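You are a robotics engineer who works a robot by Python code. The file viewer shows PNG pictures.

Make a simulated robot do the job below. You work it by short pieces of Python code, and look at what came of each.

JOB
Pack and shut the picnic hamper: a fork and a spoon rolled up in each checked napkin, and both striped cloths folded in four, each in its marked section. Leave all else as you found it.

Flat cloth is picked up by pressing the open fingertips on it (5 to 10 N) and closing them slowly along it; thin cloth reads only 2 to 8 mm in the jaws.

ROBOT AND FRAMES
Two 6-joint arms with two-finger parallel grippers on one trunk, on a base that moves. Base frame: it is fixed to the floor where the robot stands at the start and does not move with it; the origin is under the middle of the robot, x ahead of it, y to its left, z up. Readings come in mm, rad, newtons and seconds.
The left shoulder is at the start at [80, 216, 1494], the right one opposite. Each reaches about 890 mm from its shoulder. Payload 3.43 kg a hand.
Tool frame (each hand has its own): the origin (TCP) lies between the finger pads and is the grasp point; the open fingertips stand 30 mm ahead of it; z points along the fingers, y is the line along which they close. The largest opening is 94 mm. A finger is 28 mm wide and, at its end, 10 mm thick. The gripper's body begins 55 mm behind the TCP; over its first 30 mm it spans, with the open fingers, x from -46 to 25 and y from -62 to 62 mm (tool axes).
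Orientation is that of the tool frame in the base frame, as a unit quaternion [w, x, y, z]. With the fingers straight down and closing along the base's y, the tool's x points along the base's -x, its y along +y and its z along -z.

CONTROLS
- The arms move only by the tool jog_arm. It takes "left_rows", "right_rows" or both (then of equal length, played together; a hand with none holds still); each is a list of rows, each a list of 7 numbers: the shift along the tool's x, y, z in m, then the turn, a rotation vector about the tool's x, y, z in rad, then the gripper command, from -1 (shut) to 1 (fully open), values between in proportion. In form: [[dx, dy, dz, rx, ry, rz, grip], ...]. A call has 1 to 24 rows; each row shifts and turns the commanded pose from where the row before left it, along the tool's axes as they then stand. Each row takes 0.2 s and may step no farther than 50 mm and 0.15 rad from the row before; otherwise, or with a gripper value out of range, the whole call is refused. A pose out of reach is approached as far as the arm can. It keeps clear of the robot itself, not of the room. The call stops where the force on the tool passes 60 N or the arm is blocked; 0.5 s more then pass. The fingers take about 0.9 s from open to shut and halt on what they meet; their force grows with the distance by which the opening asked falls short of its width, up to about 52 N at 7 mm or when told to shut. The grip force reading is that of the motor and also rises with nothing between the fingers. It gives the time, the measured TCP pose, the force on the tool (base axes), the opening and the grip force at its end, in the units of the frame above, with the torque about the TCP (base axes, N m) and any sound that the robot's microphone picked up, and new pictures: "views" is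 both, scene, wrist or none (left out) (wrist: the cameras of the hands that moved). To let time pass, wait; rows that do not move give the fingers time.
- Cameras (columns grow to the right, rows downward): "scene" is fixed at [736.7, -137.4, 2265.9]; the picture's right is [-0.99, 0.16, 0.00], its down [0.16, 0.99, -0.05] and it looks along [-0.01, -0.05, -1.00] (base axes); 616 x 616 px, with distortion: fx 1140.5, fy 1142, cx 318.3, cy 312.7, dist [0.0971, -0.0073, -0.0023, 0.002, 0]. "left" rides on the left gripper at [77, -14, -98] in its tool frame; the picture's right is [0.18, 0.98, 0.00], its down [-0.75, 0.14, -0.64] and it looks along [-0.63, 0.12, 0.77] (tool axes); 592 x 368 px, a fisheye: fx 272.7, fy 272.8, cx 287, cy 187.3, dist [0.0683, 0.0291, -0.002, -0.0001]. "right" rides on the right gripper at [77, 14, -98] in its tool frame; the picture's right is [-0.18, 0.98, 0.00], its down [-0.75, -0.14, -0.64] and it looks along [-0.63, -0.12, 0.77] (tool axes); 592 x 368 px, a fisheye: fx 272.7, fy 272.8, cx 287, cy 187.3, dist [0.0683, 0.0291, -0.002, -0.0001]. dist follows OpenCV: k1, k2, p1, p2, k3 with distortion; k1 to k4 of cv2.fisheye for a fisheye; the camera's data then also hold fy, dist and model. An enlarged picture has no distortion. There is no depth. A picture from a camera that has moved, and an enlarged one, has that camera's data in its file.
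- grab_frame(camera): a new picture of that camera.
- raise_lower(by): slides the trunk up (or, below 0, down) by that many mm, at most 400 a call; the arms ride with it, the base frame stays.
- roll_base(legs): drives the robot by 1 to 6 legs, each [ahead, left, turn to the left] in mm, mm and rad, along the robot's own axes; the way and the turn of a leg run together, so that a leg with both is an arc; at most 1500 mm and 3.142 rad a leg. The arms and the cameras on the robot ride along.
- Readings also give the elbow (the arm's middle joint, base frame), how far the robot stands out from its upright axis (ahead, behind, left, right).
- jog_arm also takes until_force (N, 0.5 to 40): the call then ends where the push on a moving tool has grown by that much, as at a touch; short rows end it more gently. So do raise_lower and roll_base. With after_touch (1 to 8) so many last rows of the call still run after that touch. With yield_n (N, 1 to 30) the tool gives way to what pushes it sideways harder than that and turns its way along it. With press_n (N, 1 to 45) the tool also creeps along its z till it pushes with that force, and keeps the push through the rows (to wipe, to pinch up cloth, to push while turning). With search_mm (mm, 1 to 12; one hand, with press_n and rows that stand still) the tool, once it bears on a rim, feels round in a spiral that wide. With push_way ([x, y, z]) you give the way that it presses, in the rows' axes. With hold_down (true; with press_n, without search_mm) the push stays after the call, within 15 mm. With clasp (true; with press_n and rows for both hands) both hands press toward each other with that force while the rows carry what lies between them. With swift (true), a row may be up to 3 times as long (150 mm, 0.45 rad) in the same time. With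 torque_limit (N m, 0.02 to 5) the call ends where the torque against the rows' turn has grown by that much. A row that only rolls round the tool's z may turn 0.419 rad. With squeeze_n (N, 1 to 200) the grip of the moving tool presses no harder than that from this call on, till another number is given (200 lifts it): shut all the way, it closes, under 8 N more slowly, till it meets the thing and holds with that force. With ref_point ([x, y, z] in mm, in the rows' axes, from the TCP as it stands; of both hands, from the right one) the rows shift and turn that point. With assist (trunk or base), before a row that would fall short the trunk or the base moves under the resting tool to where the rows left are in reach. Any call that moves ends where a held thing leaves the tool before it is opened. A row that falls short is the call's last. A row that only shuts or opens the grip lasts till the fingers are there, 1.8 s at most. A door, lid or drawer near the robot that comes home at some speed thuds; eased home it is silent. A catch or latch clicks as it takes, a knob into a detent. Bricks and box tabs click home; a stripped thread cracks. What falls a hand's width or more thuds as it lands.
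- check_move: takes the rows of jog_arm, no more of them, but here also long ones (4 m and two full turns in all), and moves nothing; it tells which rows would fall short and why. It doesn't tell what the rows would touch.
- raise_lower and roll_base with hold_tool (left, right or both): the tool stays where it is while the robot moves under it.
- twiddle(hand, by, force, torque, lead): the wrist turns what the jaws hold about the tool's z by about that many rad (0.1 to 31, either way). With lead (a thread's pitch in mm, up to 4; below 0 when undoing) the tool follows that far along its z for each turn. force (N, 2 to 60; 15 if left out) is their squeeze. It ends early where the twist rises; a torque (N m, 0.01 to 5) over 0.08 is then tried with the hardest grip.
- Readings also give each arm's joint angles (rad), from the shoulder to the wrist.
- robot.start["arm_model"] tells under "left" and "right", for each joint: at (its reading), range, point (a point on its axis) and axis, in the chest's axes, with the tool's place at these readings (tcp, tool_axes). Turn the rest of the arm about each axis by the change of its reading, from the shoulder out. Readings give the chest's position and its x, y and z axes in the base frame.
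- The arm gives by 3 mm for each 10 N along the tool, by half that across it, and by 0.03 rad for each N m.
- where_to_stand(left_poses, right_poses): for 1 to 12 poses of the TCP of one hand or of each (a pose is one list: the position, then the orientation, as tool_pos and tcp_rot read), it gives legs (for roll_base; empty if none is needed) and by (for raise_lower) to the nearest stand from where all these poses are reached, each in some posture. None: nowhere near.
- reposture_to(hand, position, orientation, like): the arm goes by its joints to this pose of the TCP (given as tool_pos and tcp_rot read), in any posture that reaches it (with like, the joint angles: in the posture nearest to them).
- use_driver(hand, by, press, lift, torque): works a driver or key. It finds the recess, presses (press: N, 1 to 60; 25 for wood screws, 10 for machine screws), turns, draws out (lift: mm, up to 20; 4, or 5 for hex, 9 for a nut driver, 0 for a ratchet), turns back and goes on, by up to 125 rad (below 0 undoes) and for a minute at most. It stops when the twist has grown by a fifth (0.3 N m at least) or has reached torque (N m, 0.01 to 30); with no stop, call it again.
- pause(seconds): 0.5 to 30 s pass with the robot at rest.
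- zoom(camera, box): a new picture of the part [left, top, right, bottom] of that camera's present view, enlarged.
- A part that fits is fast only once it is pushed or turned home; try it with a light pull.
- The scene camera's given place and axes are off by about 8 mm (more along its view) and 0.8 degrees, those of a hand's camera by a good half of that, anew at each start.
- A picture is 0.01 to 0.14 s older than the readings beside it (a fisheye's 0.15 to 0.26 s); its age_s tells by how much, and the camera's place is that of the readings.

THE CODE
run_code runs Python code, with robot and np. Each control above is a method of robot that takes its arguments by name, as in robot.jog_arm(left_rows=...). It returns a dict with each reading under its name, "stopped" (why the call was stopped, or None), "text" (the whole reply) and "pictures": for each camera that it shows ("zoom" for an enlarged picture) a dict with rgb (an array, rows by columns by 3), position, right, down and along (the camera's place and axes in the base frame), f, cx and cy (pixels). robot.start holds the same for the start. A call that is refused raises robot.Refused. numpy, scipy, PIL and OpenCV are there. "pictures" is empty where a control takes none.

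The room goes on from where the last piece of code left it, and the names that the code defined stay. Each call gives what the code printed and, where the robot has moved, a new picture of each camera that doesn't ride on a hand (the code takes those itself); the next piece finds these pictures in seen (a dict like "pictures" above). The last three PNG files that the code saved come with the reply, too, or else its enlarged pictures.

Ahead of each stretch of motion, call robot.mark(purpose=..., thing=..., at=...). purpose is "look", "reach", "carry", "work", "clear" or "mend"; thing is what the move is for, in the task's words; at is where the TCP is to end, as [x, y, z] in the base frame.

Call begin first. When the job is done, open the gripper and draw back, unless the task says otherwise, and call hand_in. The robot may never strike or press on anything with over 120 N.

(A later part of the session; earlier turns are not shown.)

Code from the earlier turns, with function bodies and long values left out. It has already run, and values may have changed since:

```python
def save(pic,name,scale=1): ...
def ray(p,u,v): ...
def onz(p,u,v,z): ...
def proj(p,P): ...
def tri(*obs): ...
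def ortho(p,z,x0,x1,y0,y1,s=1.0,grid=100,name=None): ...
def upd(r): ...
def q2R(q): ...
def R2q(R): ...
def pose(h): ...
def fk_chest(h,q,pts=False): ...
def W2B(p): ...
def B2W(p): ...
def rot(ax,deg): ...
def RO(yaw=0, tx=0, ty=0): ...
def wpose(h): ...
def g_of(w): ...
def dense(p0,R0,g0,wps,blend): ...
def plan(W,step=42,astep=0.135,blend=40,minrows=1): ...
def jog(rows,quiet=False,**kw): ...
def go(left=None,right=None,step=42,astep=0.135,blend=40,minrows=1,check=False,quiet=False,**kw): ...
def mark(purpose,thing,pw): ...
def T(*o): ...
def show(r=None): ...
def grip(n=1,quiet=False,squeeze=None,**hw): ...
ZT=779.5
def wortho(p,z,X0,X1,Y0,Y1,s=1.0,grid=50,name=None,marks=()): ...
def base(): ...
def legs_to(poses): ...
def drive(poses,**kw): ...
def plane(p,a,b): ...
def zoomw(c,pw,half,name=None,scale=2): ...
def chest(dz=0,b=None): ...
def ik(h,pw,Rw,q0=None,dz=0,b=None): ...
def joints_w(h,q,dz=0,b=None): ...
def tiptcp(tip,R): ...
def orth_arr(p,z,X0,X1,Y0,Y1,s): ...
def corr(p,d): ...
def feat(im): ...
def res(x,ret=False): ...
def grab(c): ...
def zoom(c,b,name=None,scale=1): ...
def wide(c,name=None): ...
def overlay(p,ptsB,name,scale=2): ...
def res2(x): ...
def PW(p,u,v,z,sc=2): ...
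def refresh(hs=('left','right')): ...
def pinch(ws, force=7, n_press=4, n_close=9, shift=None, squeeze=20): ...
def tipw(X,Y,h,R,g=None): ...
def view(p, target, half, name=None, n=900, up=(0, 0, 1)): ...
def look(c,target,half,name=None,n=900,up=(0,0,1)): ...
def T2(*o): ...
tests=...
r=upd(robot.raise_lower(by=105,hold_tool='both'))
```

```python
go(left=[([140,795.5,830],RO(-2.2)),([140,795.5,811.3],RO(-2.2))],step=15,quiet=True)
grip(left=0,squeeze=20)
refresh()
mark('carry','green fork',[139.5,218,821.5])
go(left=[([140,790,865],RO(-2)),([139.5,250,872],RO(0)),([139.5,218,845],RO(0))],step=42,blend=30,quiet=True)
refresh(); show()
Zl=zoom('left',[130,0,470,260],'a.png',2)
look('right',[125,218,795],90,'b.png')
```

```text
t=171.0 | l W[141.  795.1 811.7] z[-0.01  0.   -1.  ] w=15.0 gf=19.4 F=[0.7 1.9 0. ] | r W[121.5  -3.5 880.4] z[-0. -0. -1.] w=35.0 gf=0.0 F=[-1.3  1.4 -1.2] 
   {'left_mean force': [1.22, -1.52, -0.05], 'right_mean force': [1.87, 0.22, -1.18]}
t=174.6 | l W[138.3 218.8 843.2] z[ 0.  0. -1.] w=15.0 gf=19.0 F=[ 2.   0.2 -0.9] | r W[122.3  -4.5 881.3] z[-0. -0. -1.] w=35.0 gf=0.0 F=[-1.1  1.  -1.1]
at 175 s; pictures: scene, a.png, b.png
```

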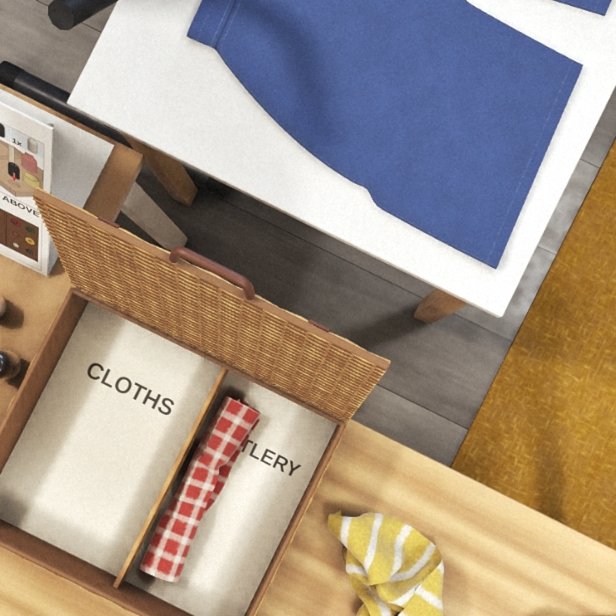

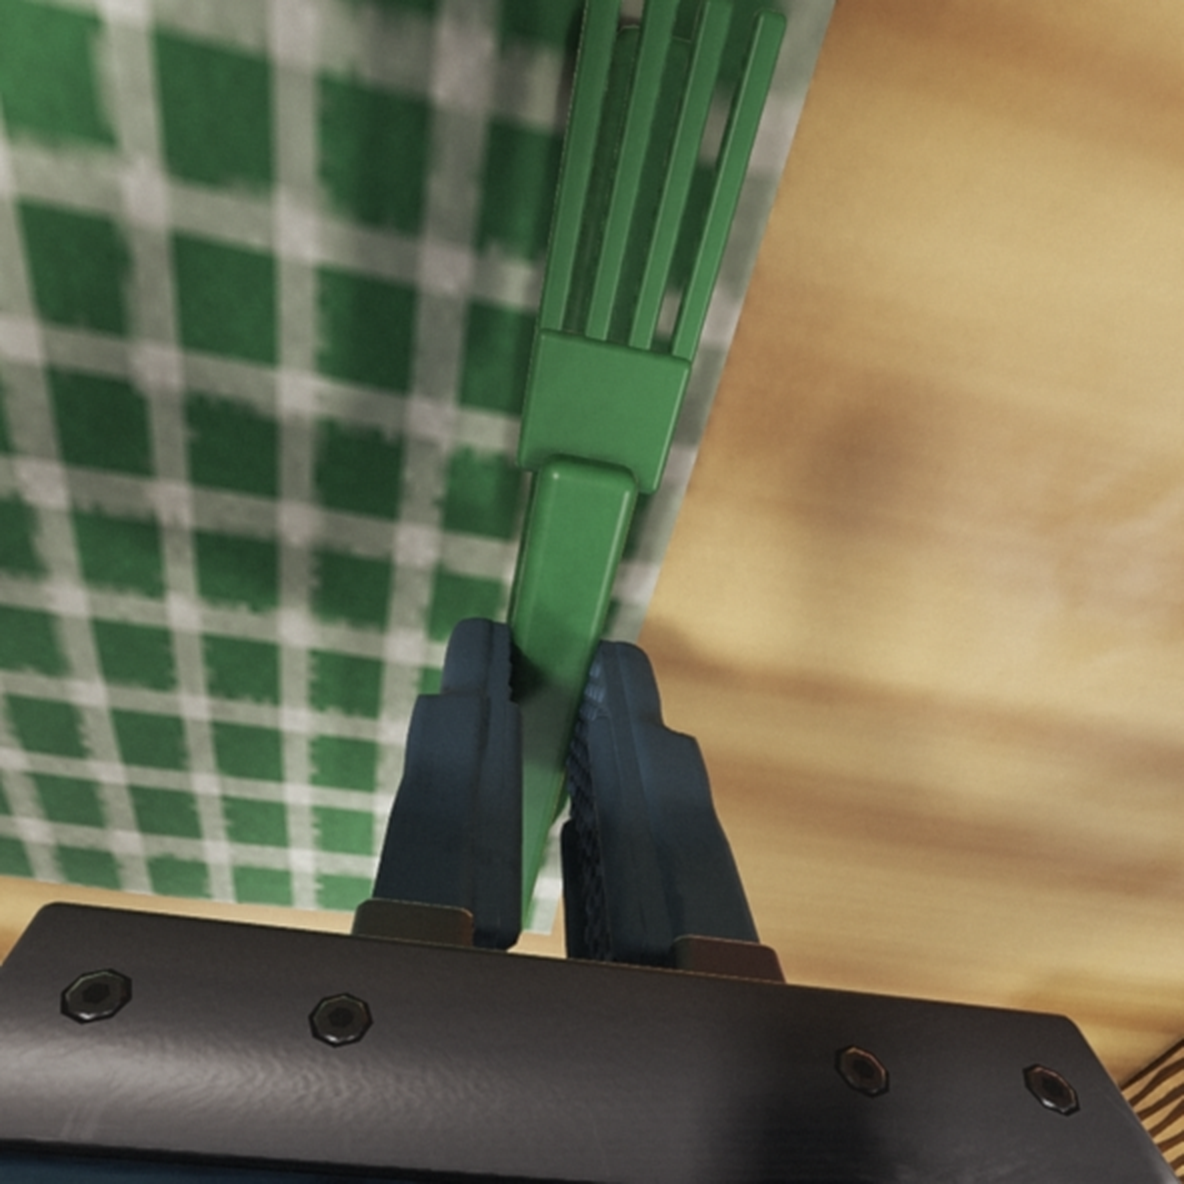

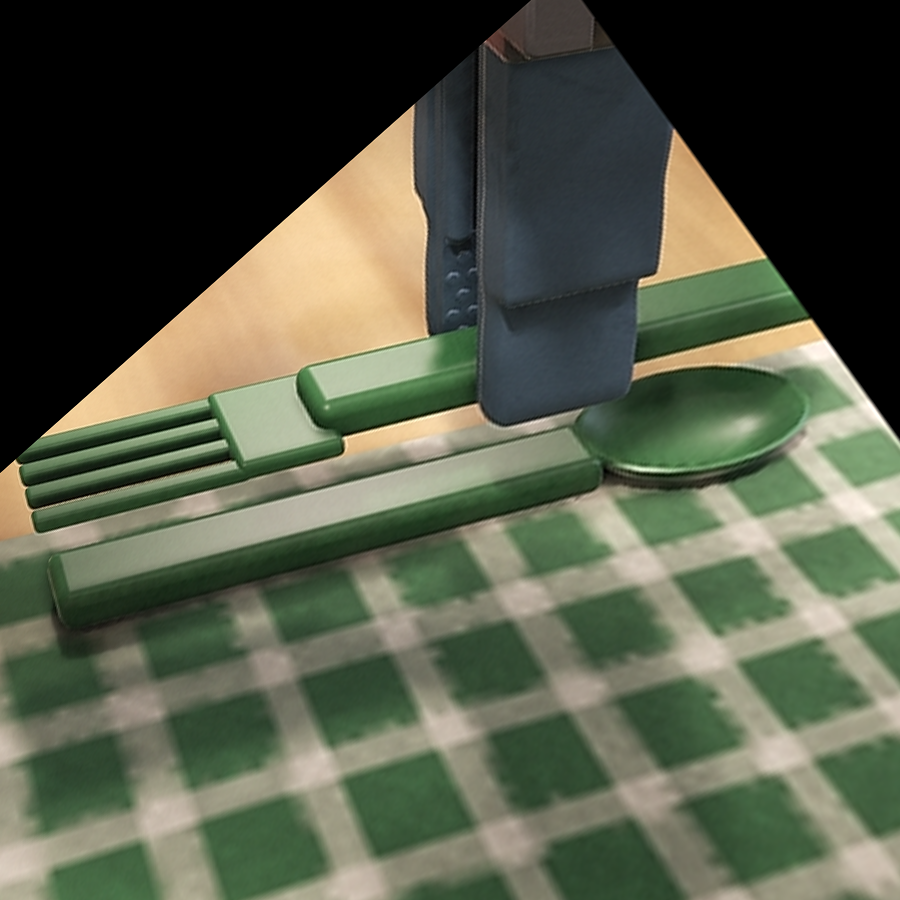

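```python
go(left=[([139,217.8,821.5],RO(0))],step=8,quiet=True)
grip(left=30)
mark('reach','green checked napkin',[125,-8,811])
go(left=[([139,220,865],RO(0)),([90,520,905],RO(-25),g_of(56))],right=[([124,-7,860],RO(0)),([125,-8,822],RO(0),g_of(36))],step=40,blend=30,quiet=True)
refresh()
go(right=[([125,-8,812.5],RO(0),g_of(36))],step=10,quiet=True)
pinch({'right':36},n_press=3,n_close=5)
refresh()
Rw=wide('right','a.png'); wortho(wide('left'),ZT+17,20,230,130,280,4,grid=10,name='b.png')
wortho(Rw,ZT+1,-40,270,-50,280,3,grid=10,name='c.png')
```

```text
t=176.4 | l W[139.7 218.  821.7] z[-0.01 -0.   -1.  ] w=30.1 gf=0.1 F=[ 0.1  0.4 -0.7] | r W[121.6  -3.6 880.3] z[-0. -0. -1.] w=35.0 gf=0.1 F=[-1.4  1.1 -1. ] 
   {'left_mean force': [0.25, -0.33, -0.69], 'right_mean force': [1.72, 0.45, -1.03]}
t=183.6 | l W[ 88.  519.5 905.2] z[-0.  0. -1.] w=56.0 gf=0.0 F=[-0.1 -2.4 -1.3] | r W[125.7  -6.5 810.8] z[-0.  0. -1.] w=2.1 gf=22.3 F=[-2.6  1.4  7.3] 
   {'left_mean force': [-0.07, 0.3, -0.04], 'right_mean force': [2.7, 0.79, 6.23]}
at 184 s; pictures: scene, a.png, b.png, c.png
```

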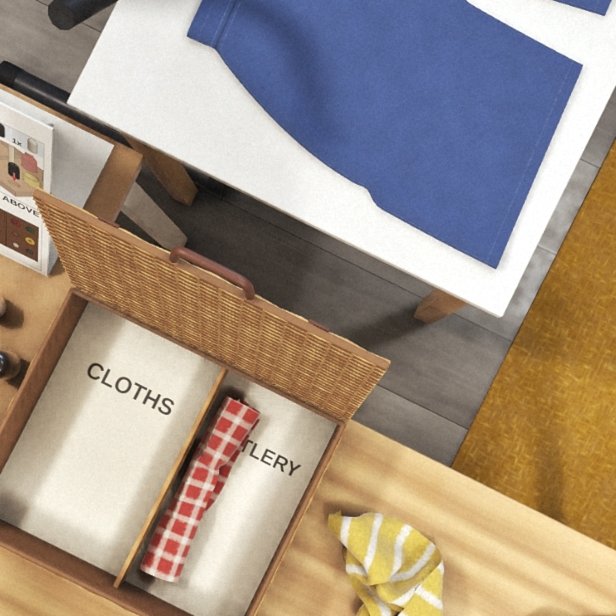

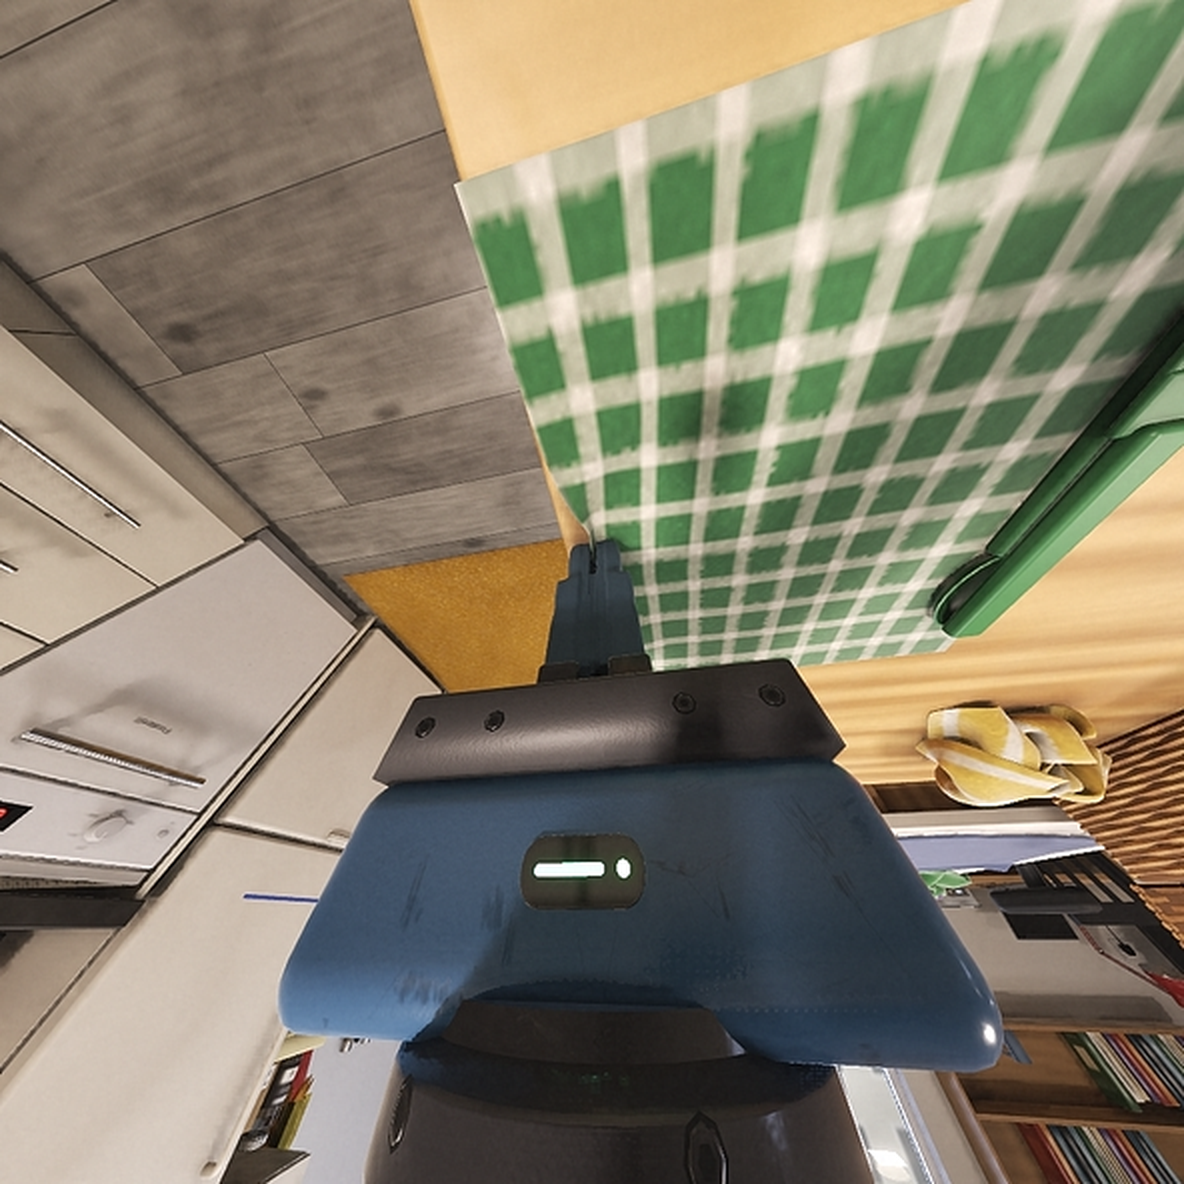

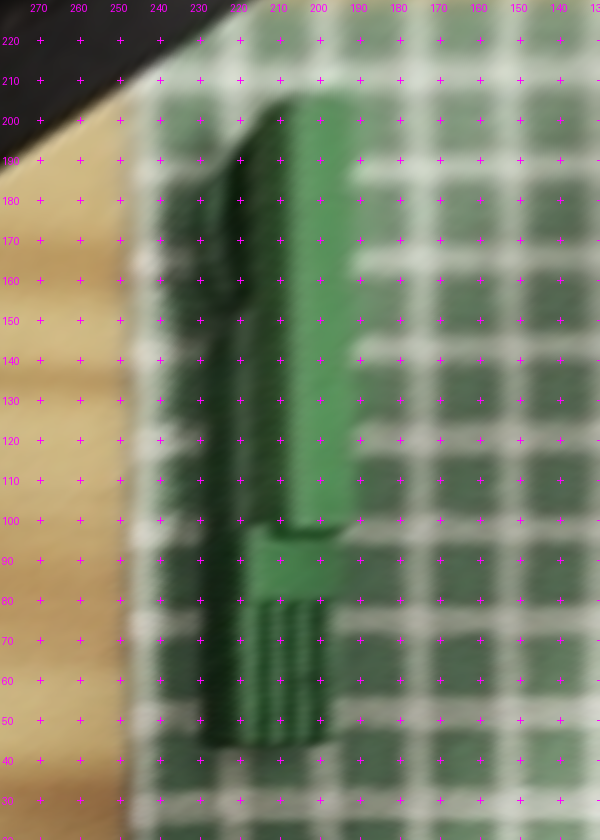

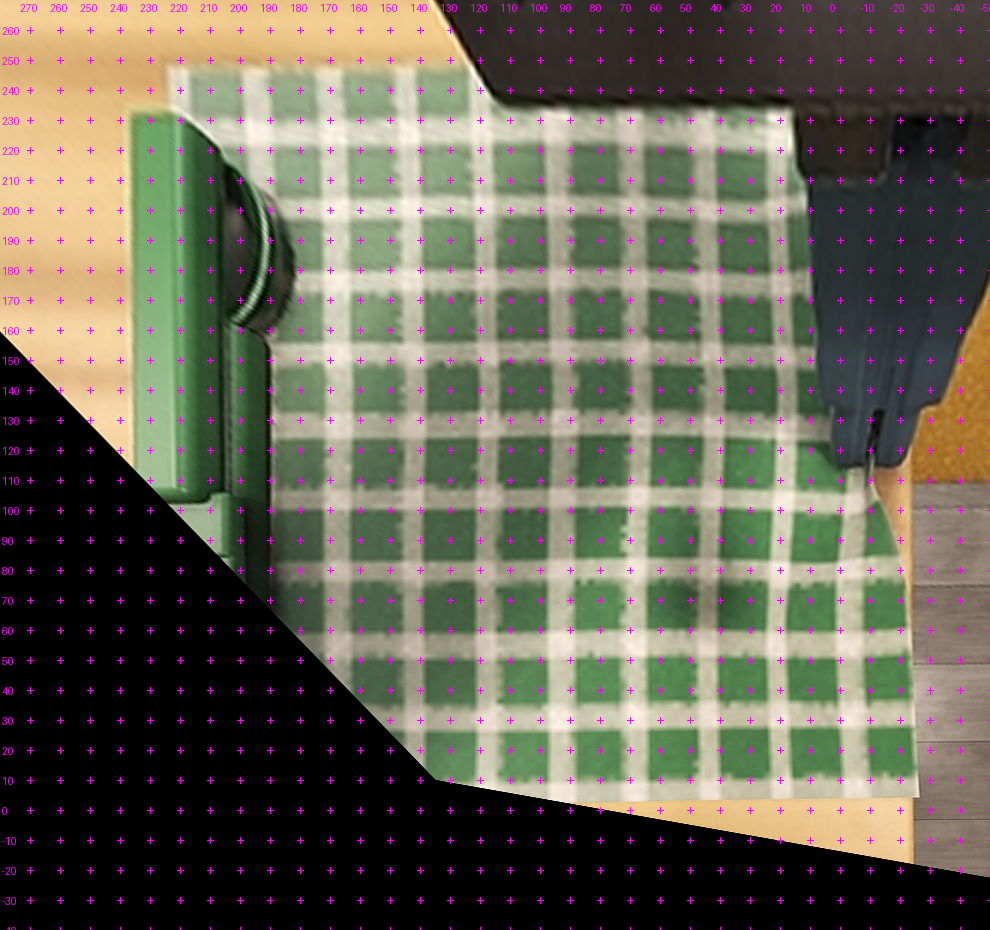

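```python
mark('work','green checked napkin',[125,360,820])
D=-291
go(right=[tipw(125,302+D-3,54,RO(0)),tipw(125,360+D-2,126,RO(0)),tipw(125,440+D,166,RO(0)),tipw(125,520+D,166,RO(0)),tipw(125,590+D+2,124,RO(0)),tipw(125,632+D+3,65,RO(0)),tipw(125,358,30,RO(0)),tipw(125,360,14,RO(0))],
   left=[([88,555,905],RO(-25))],step=18)
refresh()
wortho(wide('right'),ZT+10,-30,270,130,440,3,grid=10,name='a.png'); look('left',[125,250,790],140,'b.png')
```

```text
t=190.6 | l W[ 88.7 555.7 905.1] z[ 0. -0. -1.] w=56.0 gf=0.1 F=[-0.1 -0.8 -0.4] | r W[123.7 362.6 819.4] z[-0.  0. -1.] w=2.1 gf=22.9 F=[-0.1  1.2  0.8]
at 191 s; pictures: scene, a.png, b.png
```

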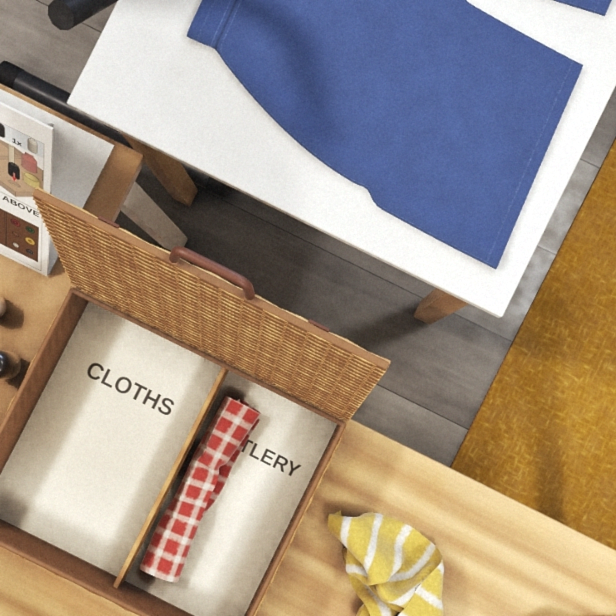

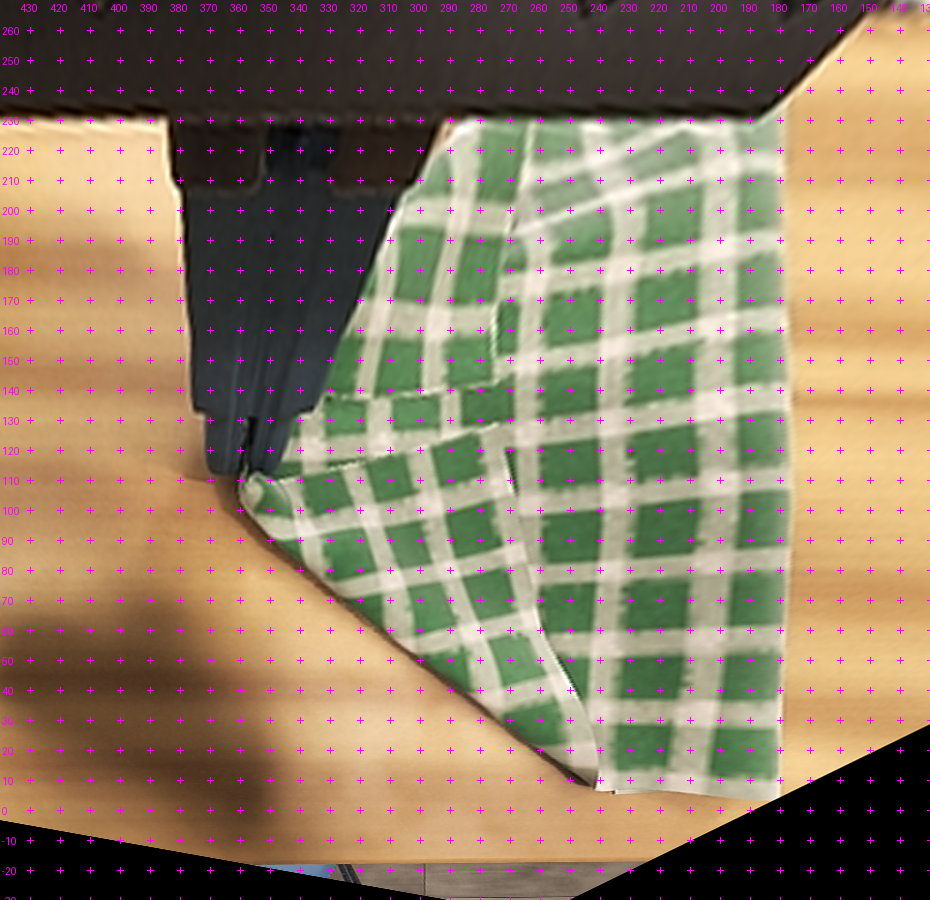

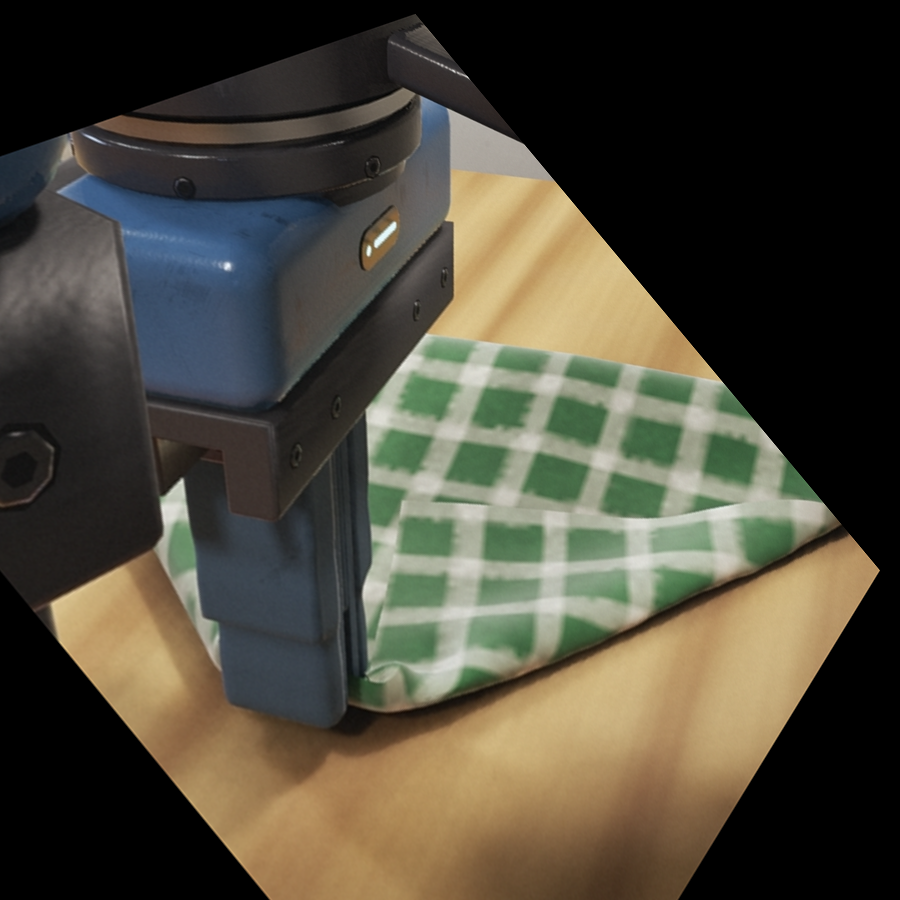

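```python
grip(right=12,quiet=True)
mark('clear','green checked napkin',[140,0,930])
go(right=[tipw(125,381,10,RO(0)),tipw(125,380,55,RO(0)),([130,200,905],RO(35,tx=8),g_of(60)),([140,0,930],RO(82,tx=25),g_of(70))],step=40,blend=25,quiet=True)
refresh()
mark('reach','green napkin roll',[126,203,811])
go(left=[([124,240,890],RO(-2)),([126,204,868],RO(0),g_of(56))],step=42)
refresh()
wortho(wide('left'),ZT+12,-30,270,130,440,3,grid=10,name='a.png'); look('right',[125,200,790],130,'b.png')
```

```text
t=197.1 | l W[126.9 204.6 868. ] z[-0.01  0.01 -1.  ] w=56.0 gf=0.1 F=[ 0.1  1.1 -0.4] | r W[1.408e+02 1.000e-01 9.299e+02] z[-0.    0.42 -0.91] w=70.0 gf=0.1 F=[-0.2  2.4 -0.3]
at 197 s; pictures: scene, a.png, b.png
```

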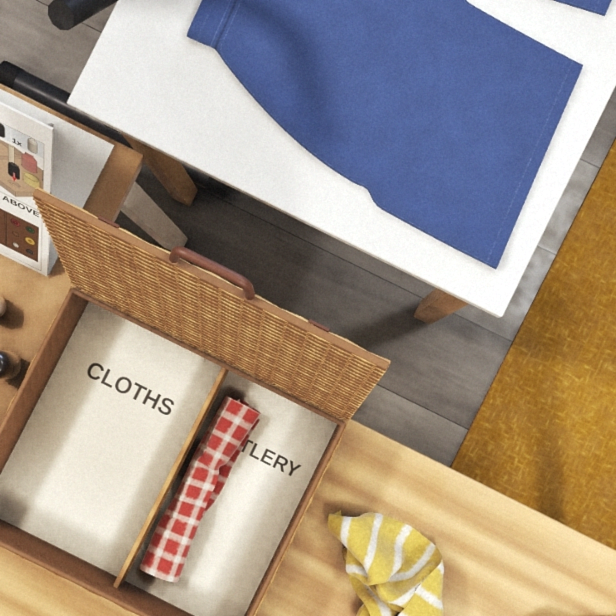

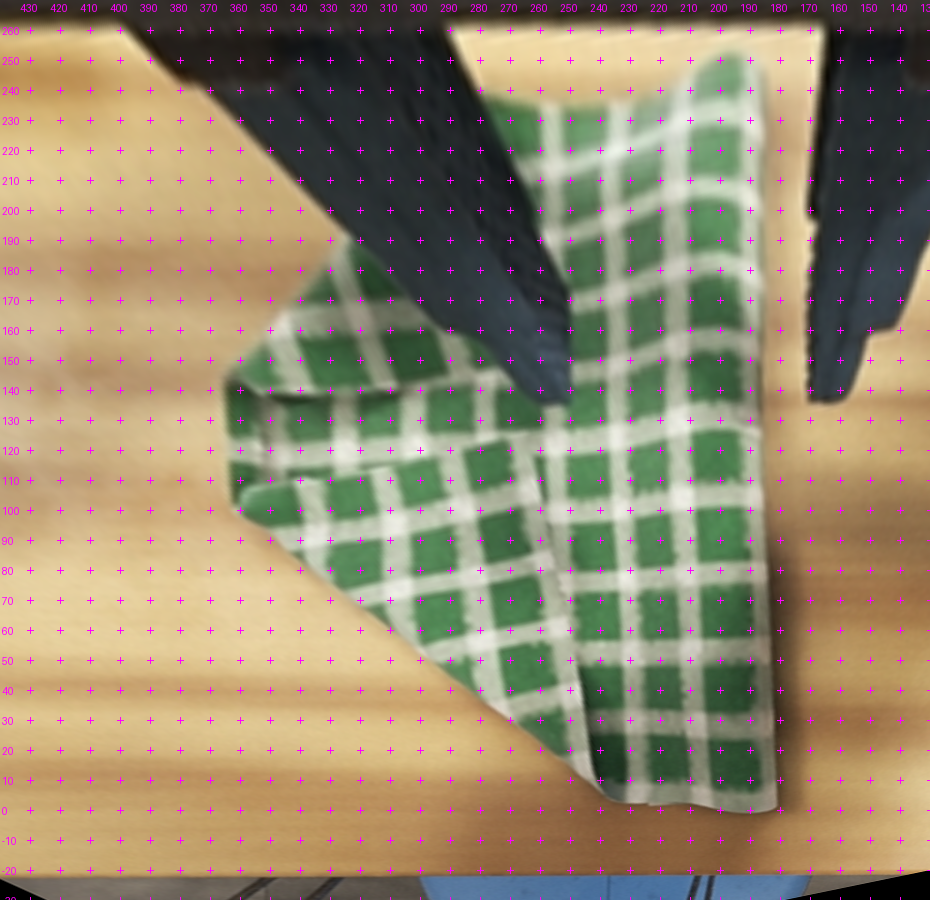

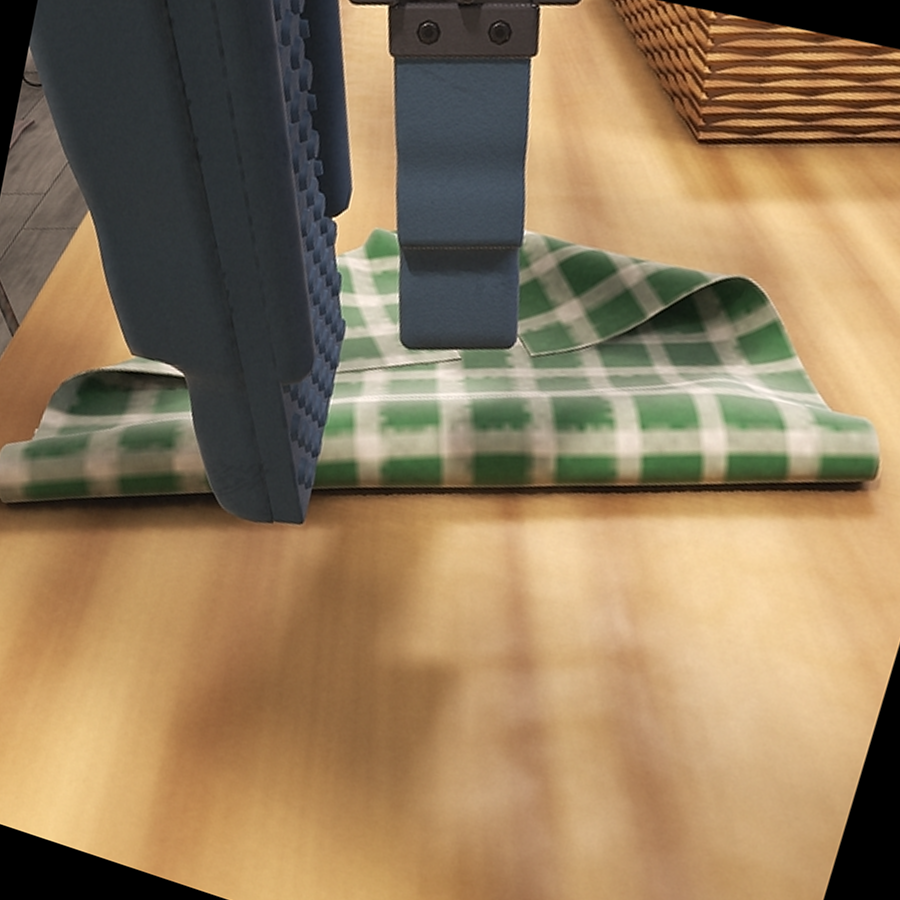

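```python
np.set_printoptions(suppress=True)
go(left=[([125,206,835],RO(1),g_of(56)),([125,206,813],RO(1),g_of(56))],step=14,quiet=True)
rows={'left':[[0,0,0,0,0,0,g_of(56)]]*3+[[0,0,0,0,0,0,g_of(w)] for w in (45,34)]+[[0,0,0,0,0,0,-1.]]*1}
jog(rows,press_n=4,squeeze_n=18)
refresh()
wide('left','a.png')
mark('work','green napkin roll',[190,350,815])
wp=[tipw(122,225,64,RO(0)),tipw(100,280,154,RO(-25)),tipw(40,350,186,RO(-90,ty=-10))]
go(left=wp,right=[([140,60,945],RO(78,tx=33))],step=22,astep=0.1)
refresh()
look('right',[45,350,880],120,'b.png'); wide('left','c.png')
```

```text
t=202.4 | l W[125.7 205.4 811.4] z[ 0.  0. -1.] w=18.2 gf=15.7 F=[-0.2  1.2  7.2] | r W[140.8   0.1 929.9] z[-0.    0.42 -0.91] w=70.0 gf=0.1 F=[ 0.2  2.1 -0.6] 
   {'left_mean force': [-0.03, -0.97, 3.75], 'right_mean force': [1.74, -1.26, -0.49]}
t=206.9 | l W[ 35.3 351.9 994.2] z[ 0.17  0.   -0.99] w=17.8 gf=14.9 F=[ 2.   1.  -1.5] | r W[139.7  61.6 944.7] z[ 0.    0.54 -0.84] w=70.0 gf=0.0 F=[ 0.8 -0.3 -0.9]
at 208 s; pictures: scene, a.png, b.png, c.png
```

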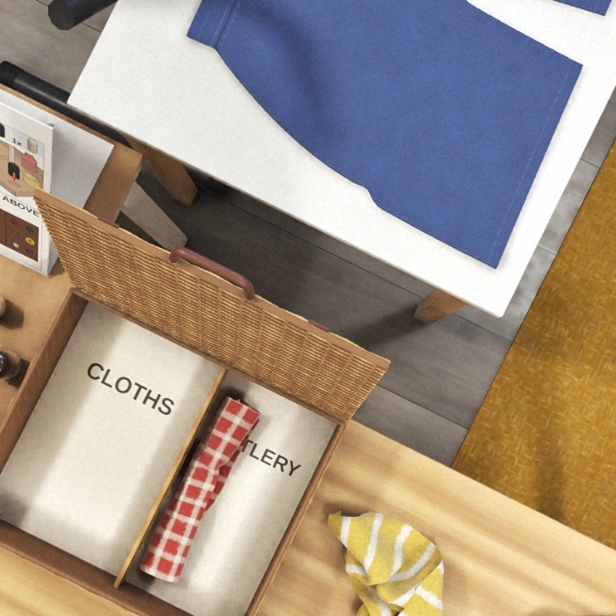

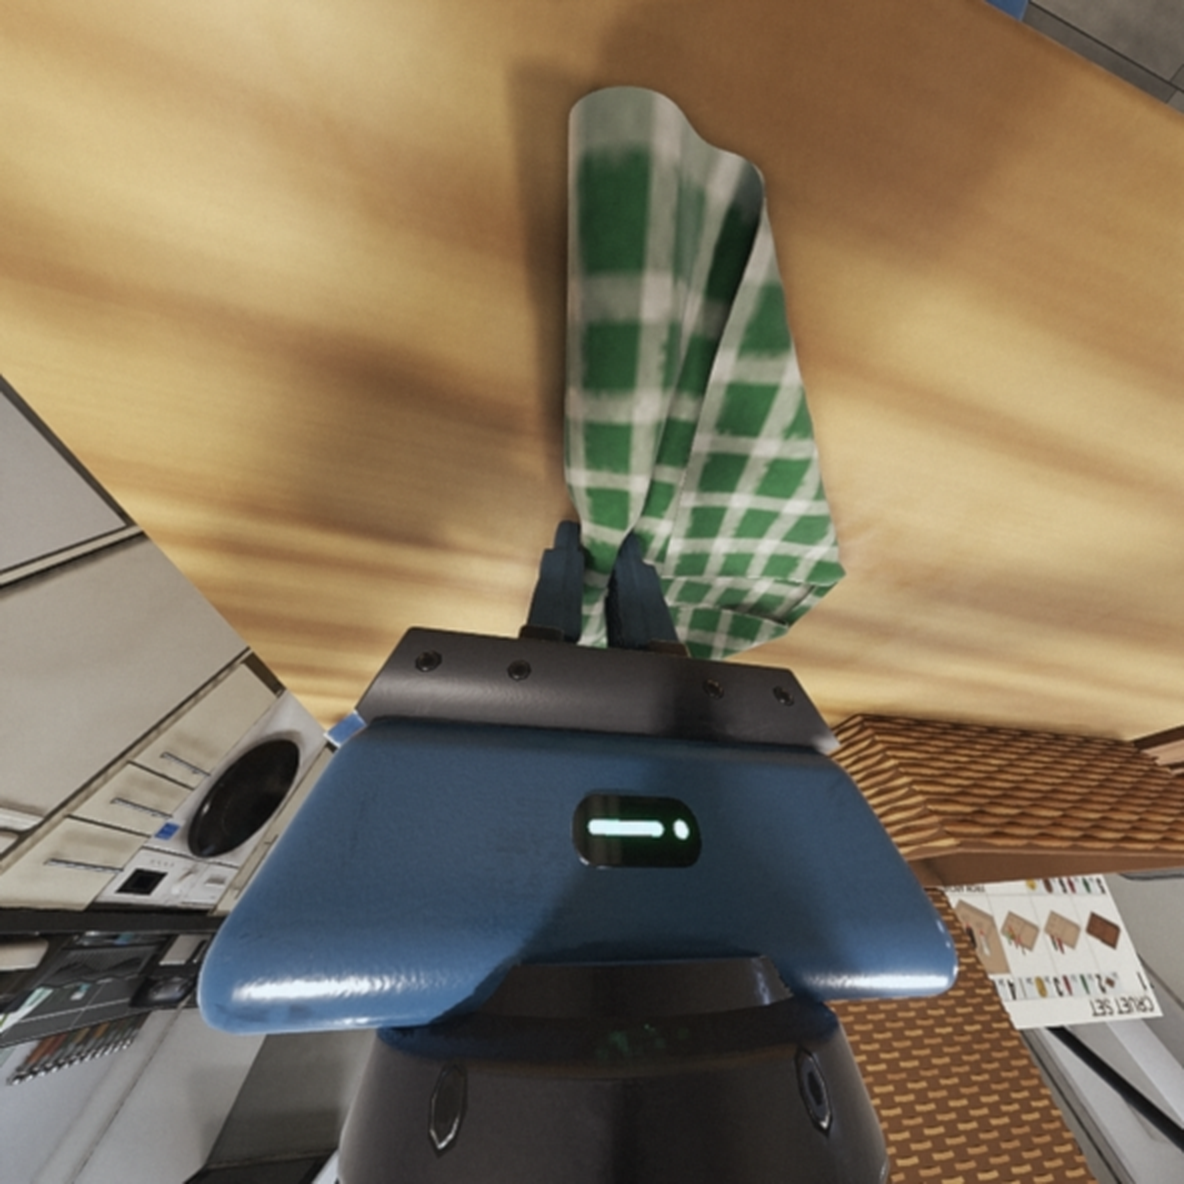

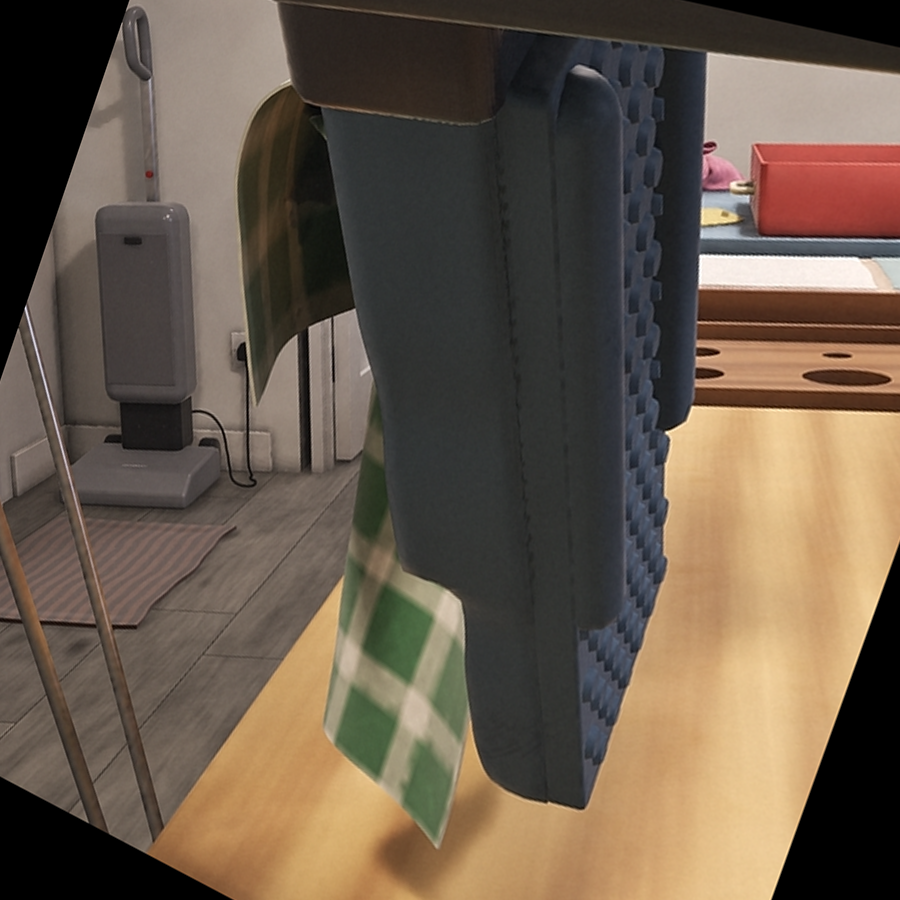

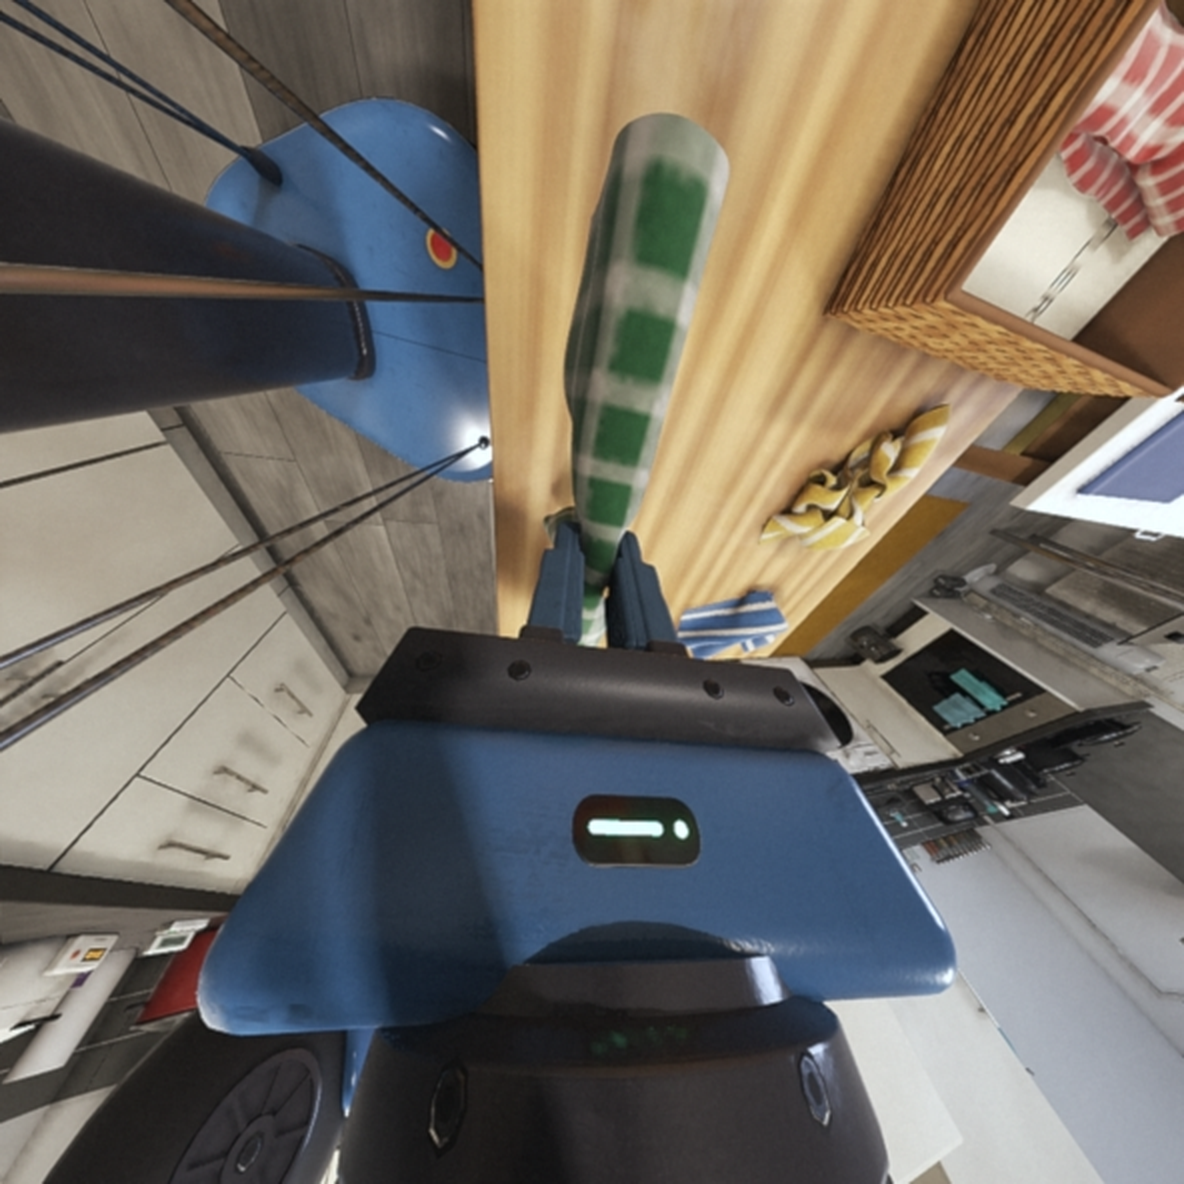

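```python
go(left=[tipw(15,350,170,RO(-90,ty=-10)),tipw(60,350,138,RO(-90,ty=-16)),tipw(125,350,96,RO(-90,ty=-25)),tipw(175,350,68,RO(-90,ty=-35))],step=16,blend=15)
refresh()
V=look('right',[150,300,815],110,'a.png'); wide('left','b.png')
```

```text
t=211.3 | l W[158.9 350.9 873.1] z[ 0.57 -0.   -0.82] w=17.8 gf=14.7 F=[ 1.4 -0.5  1.4] | r W[139.6  61.  944.1] z[-0.    0.54 -0.84] w=70.0 gf=0.0 F=[ 1.5  0.5 -0.3]
at 212 s; pictures: scene, a.png, b.png
```

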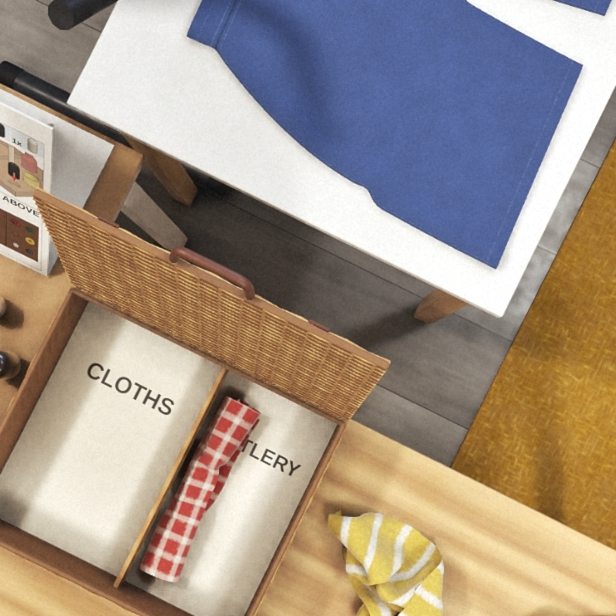

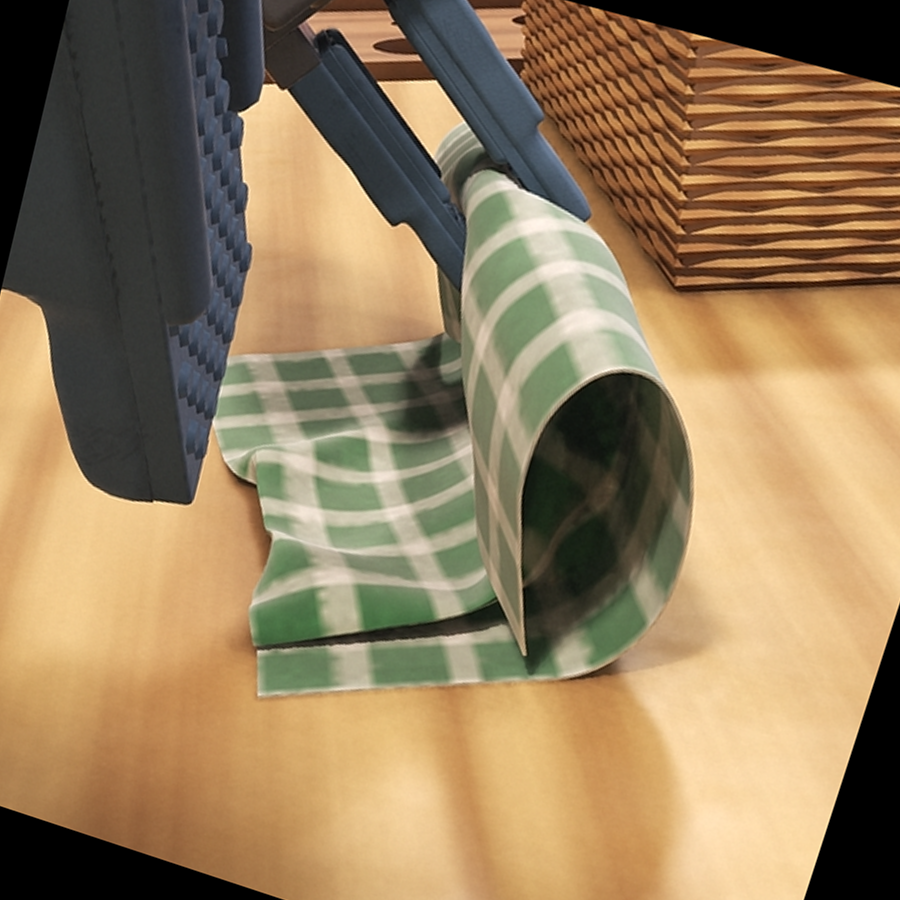

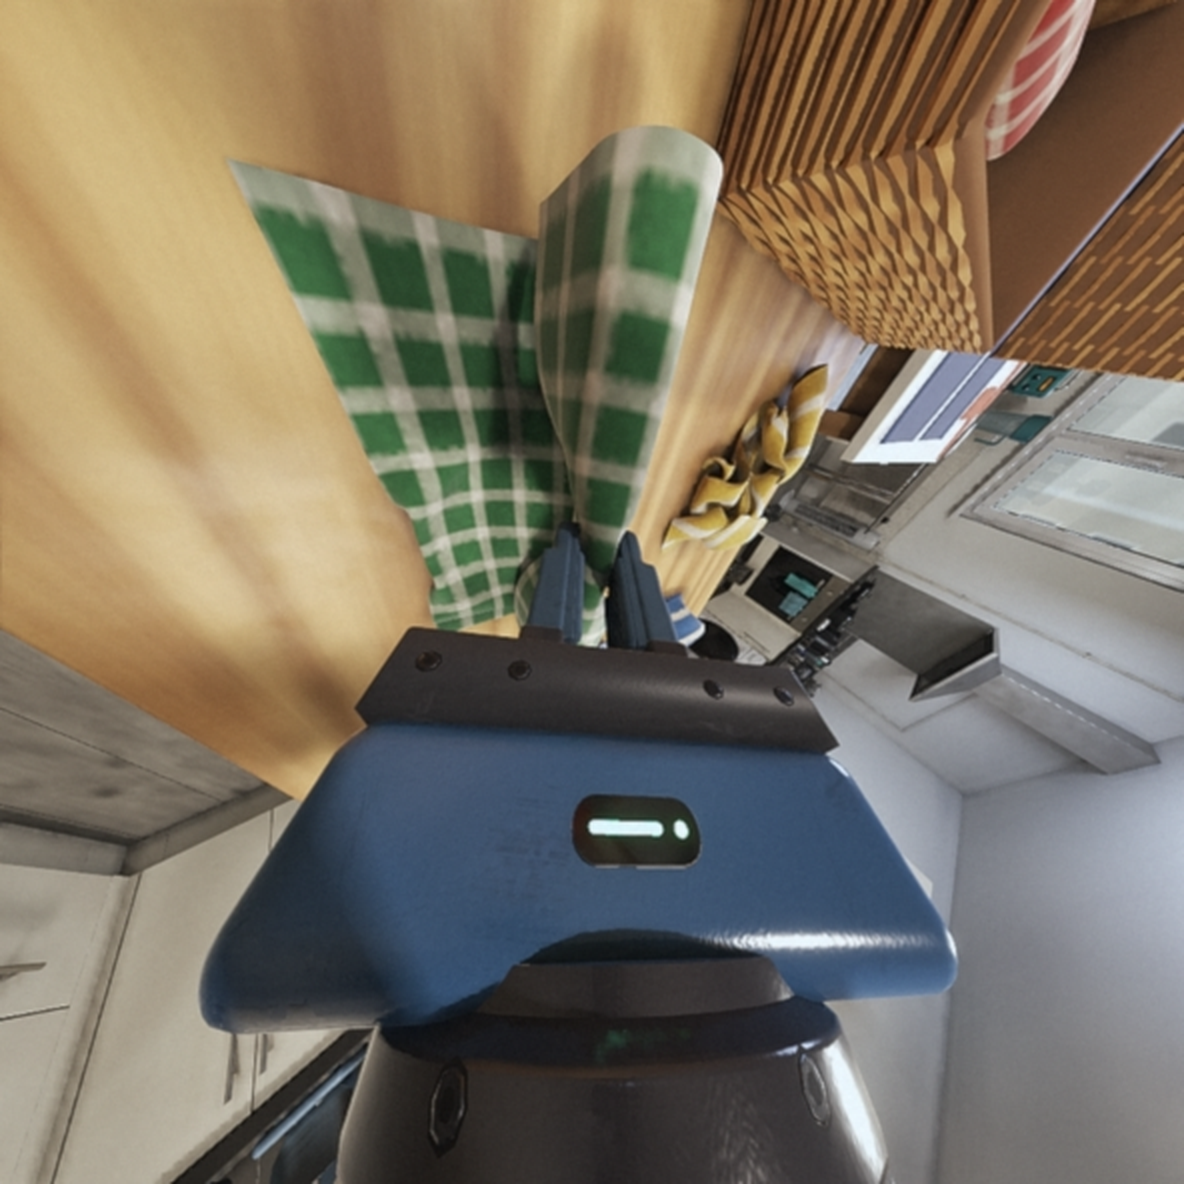

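```python
go(left=[tipw(194,350,48,RO(-90,ty=-40)),tipw(204,350,35,RO(-90,ty=-42))],step=9,quiet=True)
refresh(); show()
look('right',[170,280,800],80,'a.png')
```

```text
t=213.0 | l W[185.  349.7 836.4] z[ 0.67 -0.   -0.74] w=17.8 gf=14.6 F=[0.7 1.4 1.5] | r W[139.8  59.4 944.7] z[-0.    0.54 -0.84] w=70.0 gf=0.1 F=[ 1.4  0.4 -0.3]
at 213 s; pictures: scene, a.png
```

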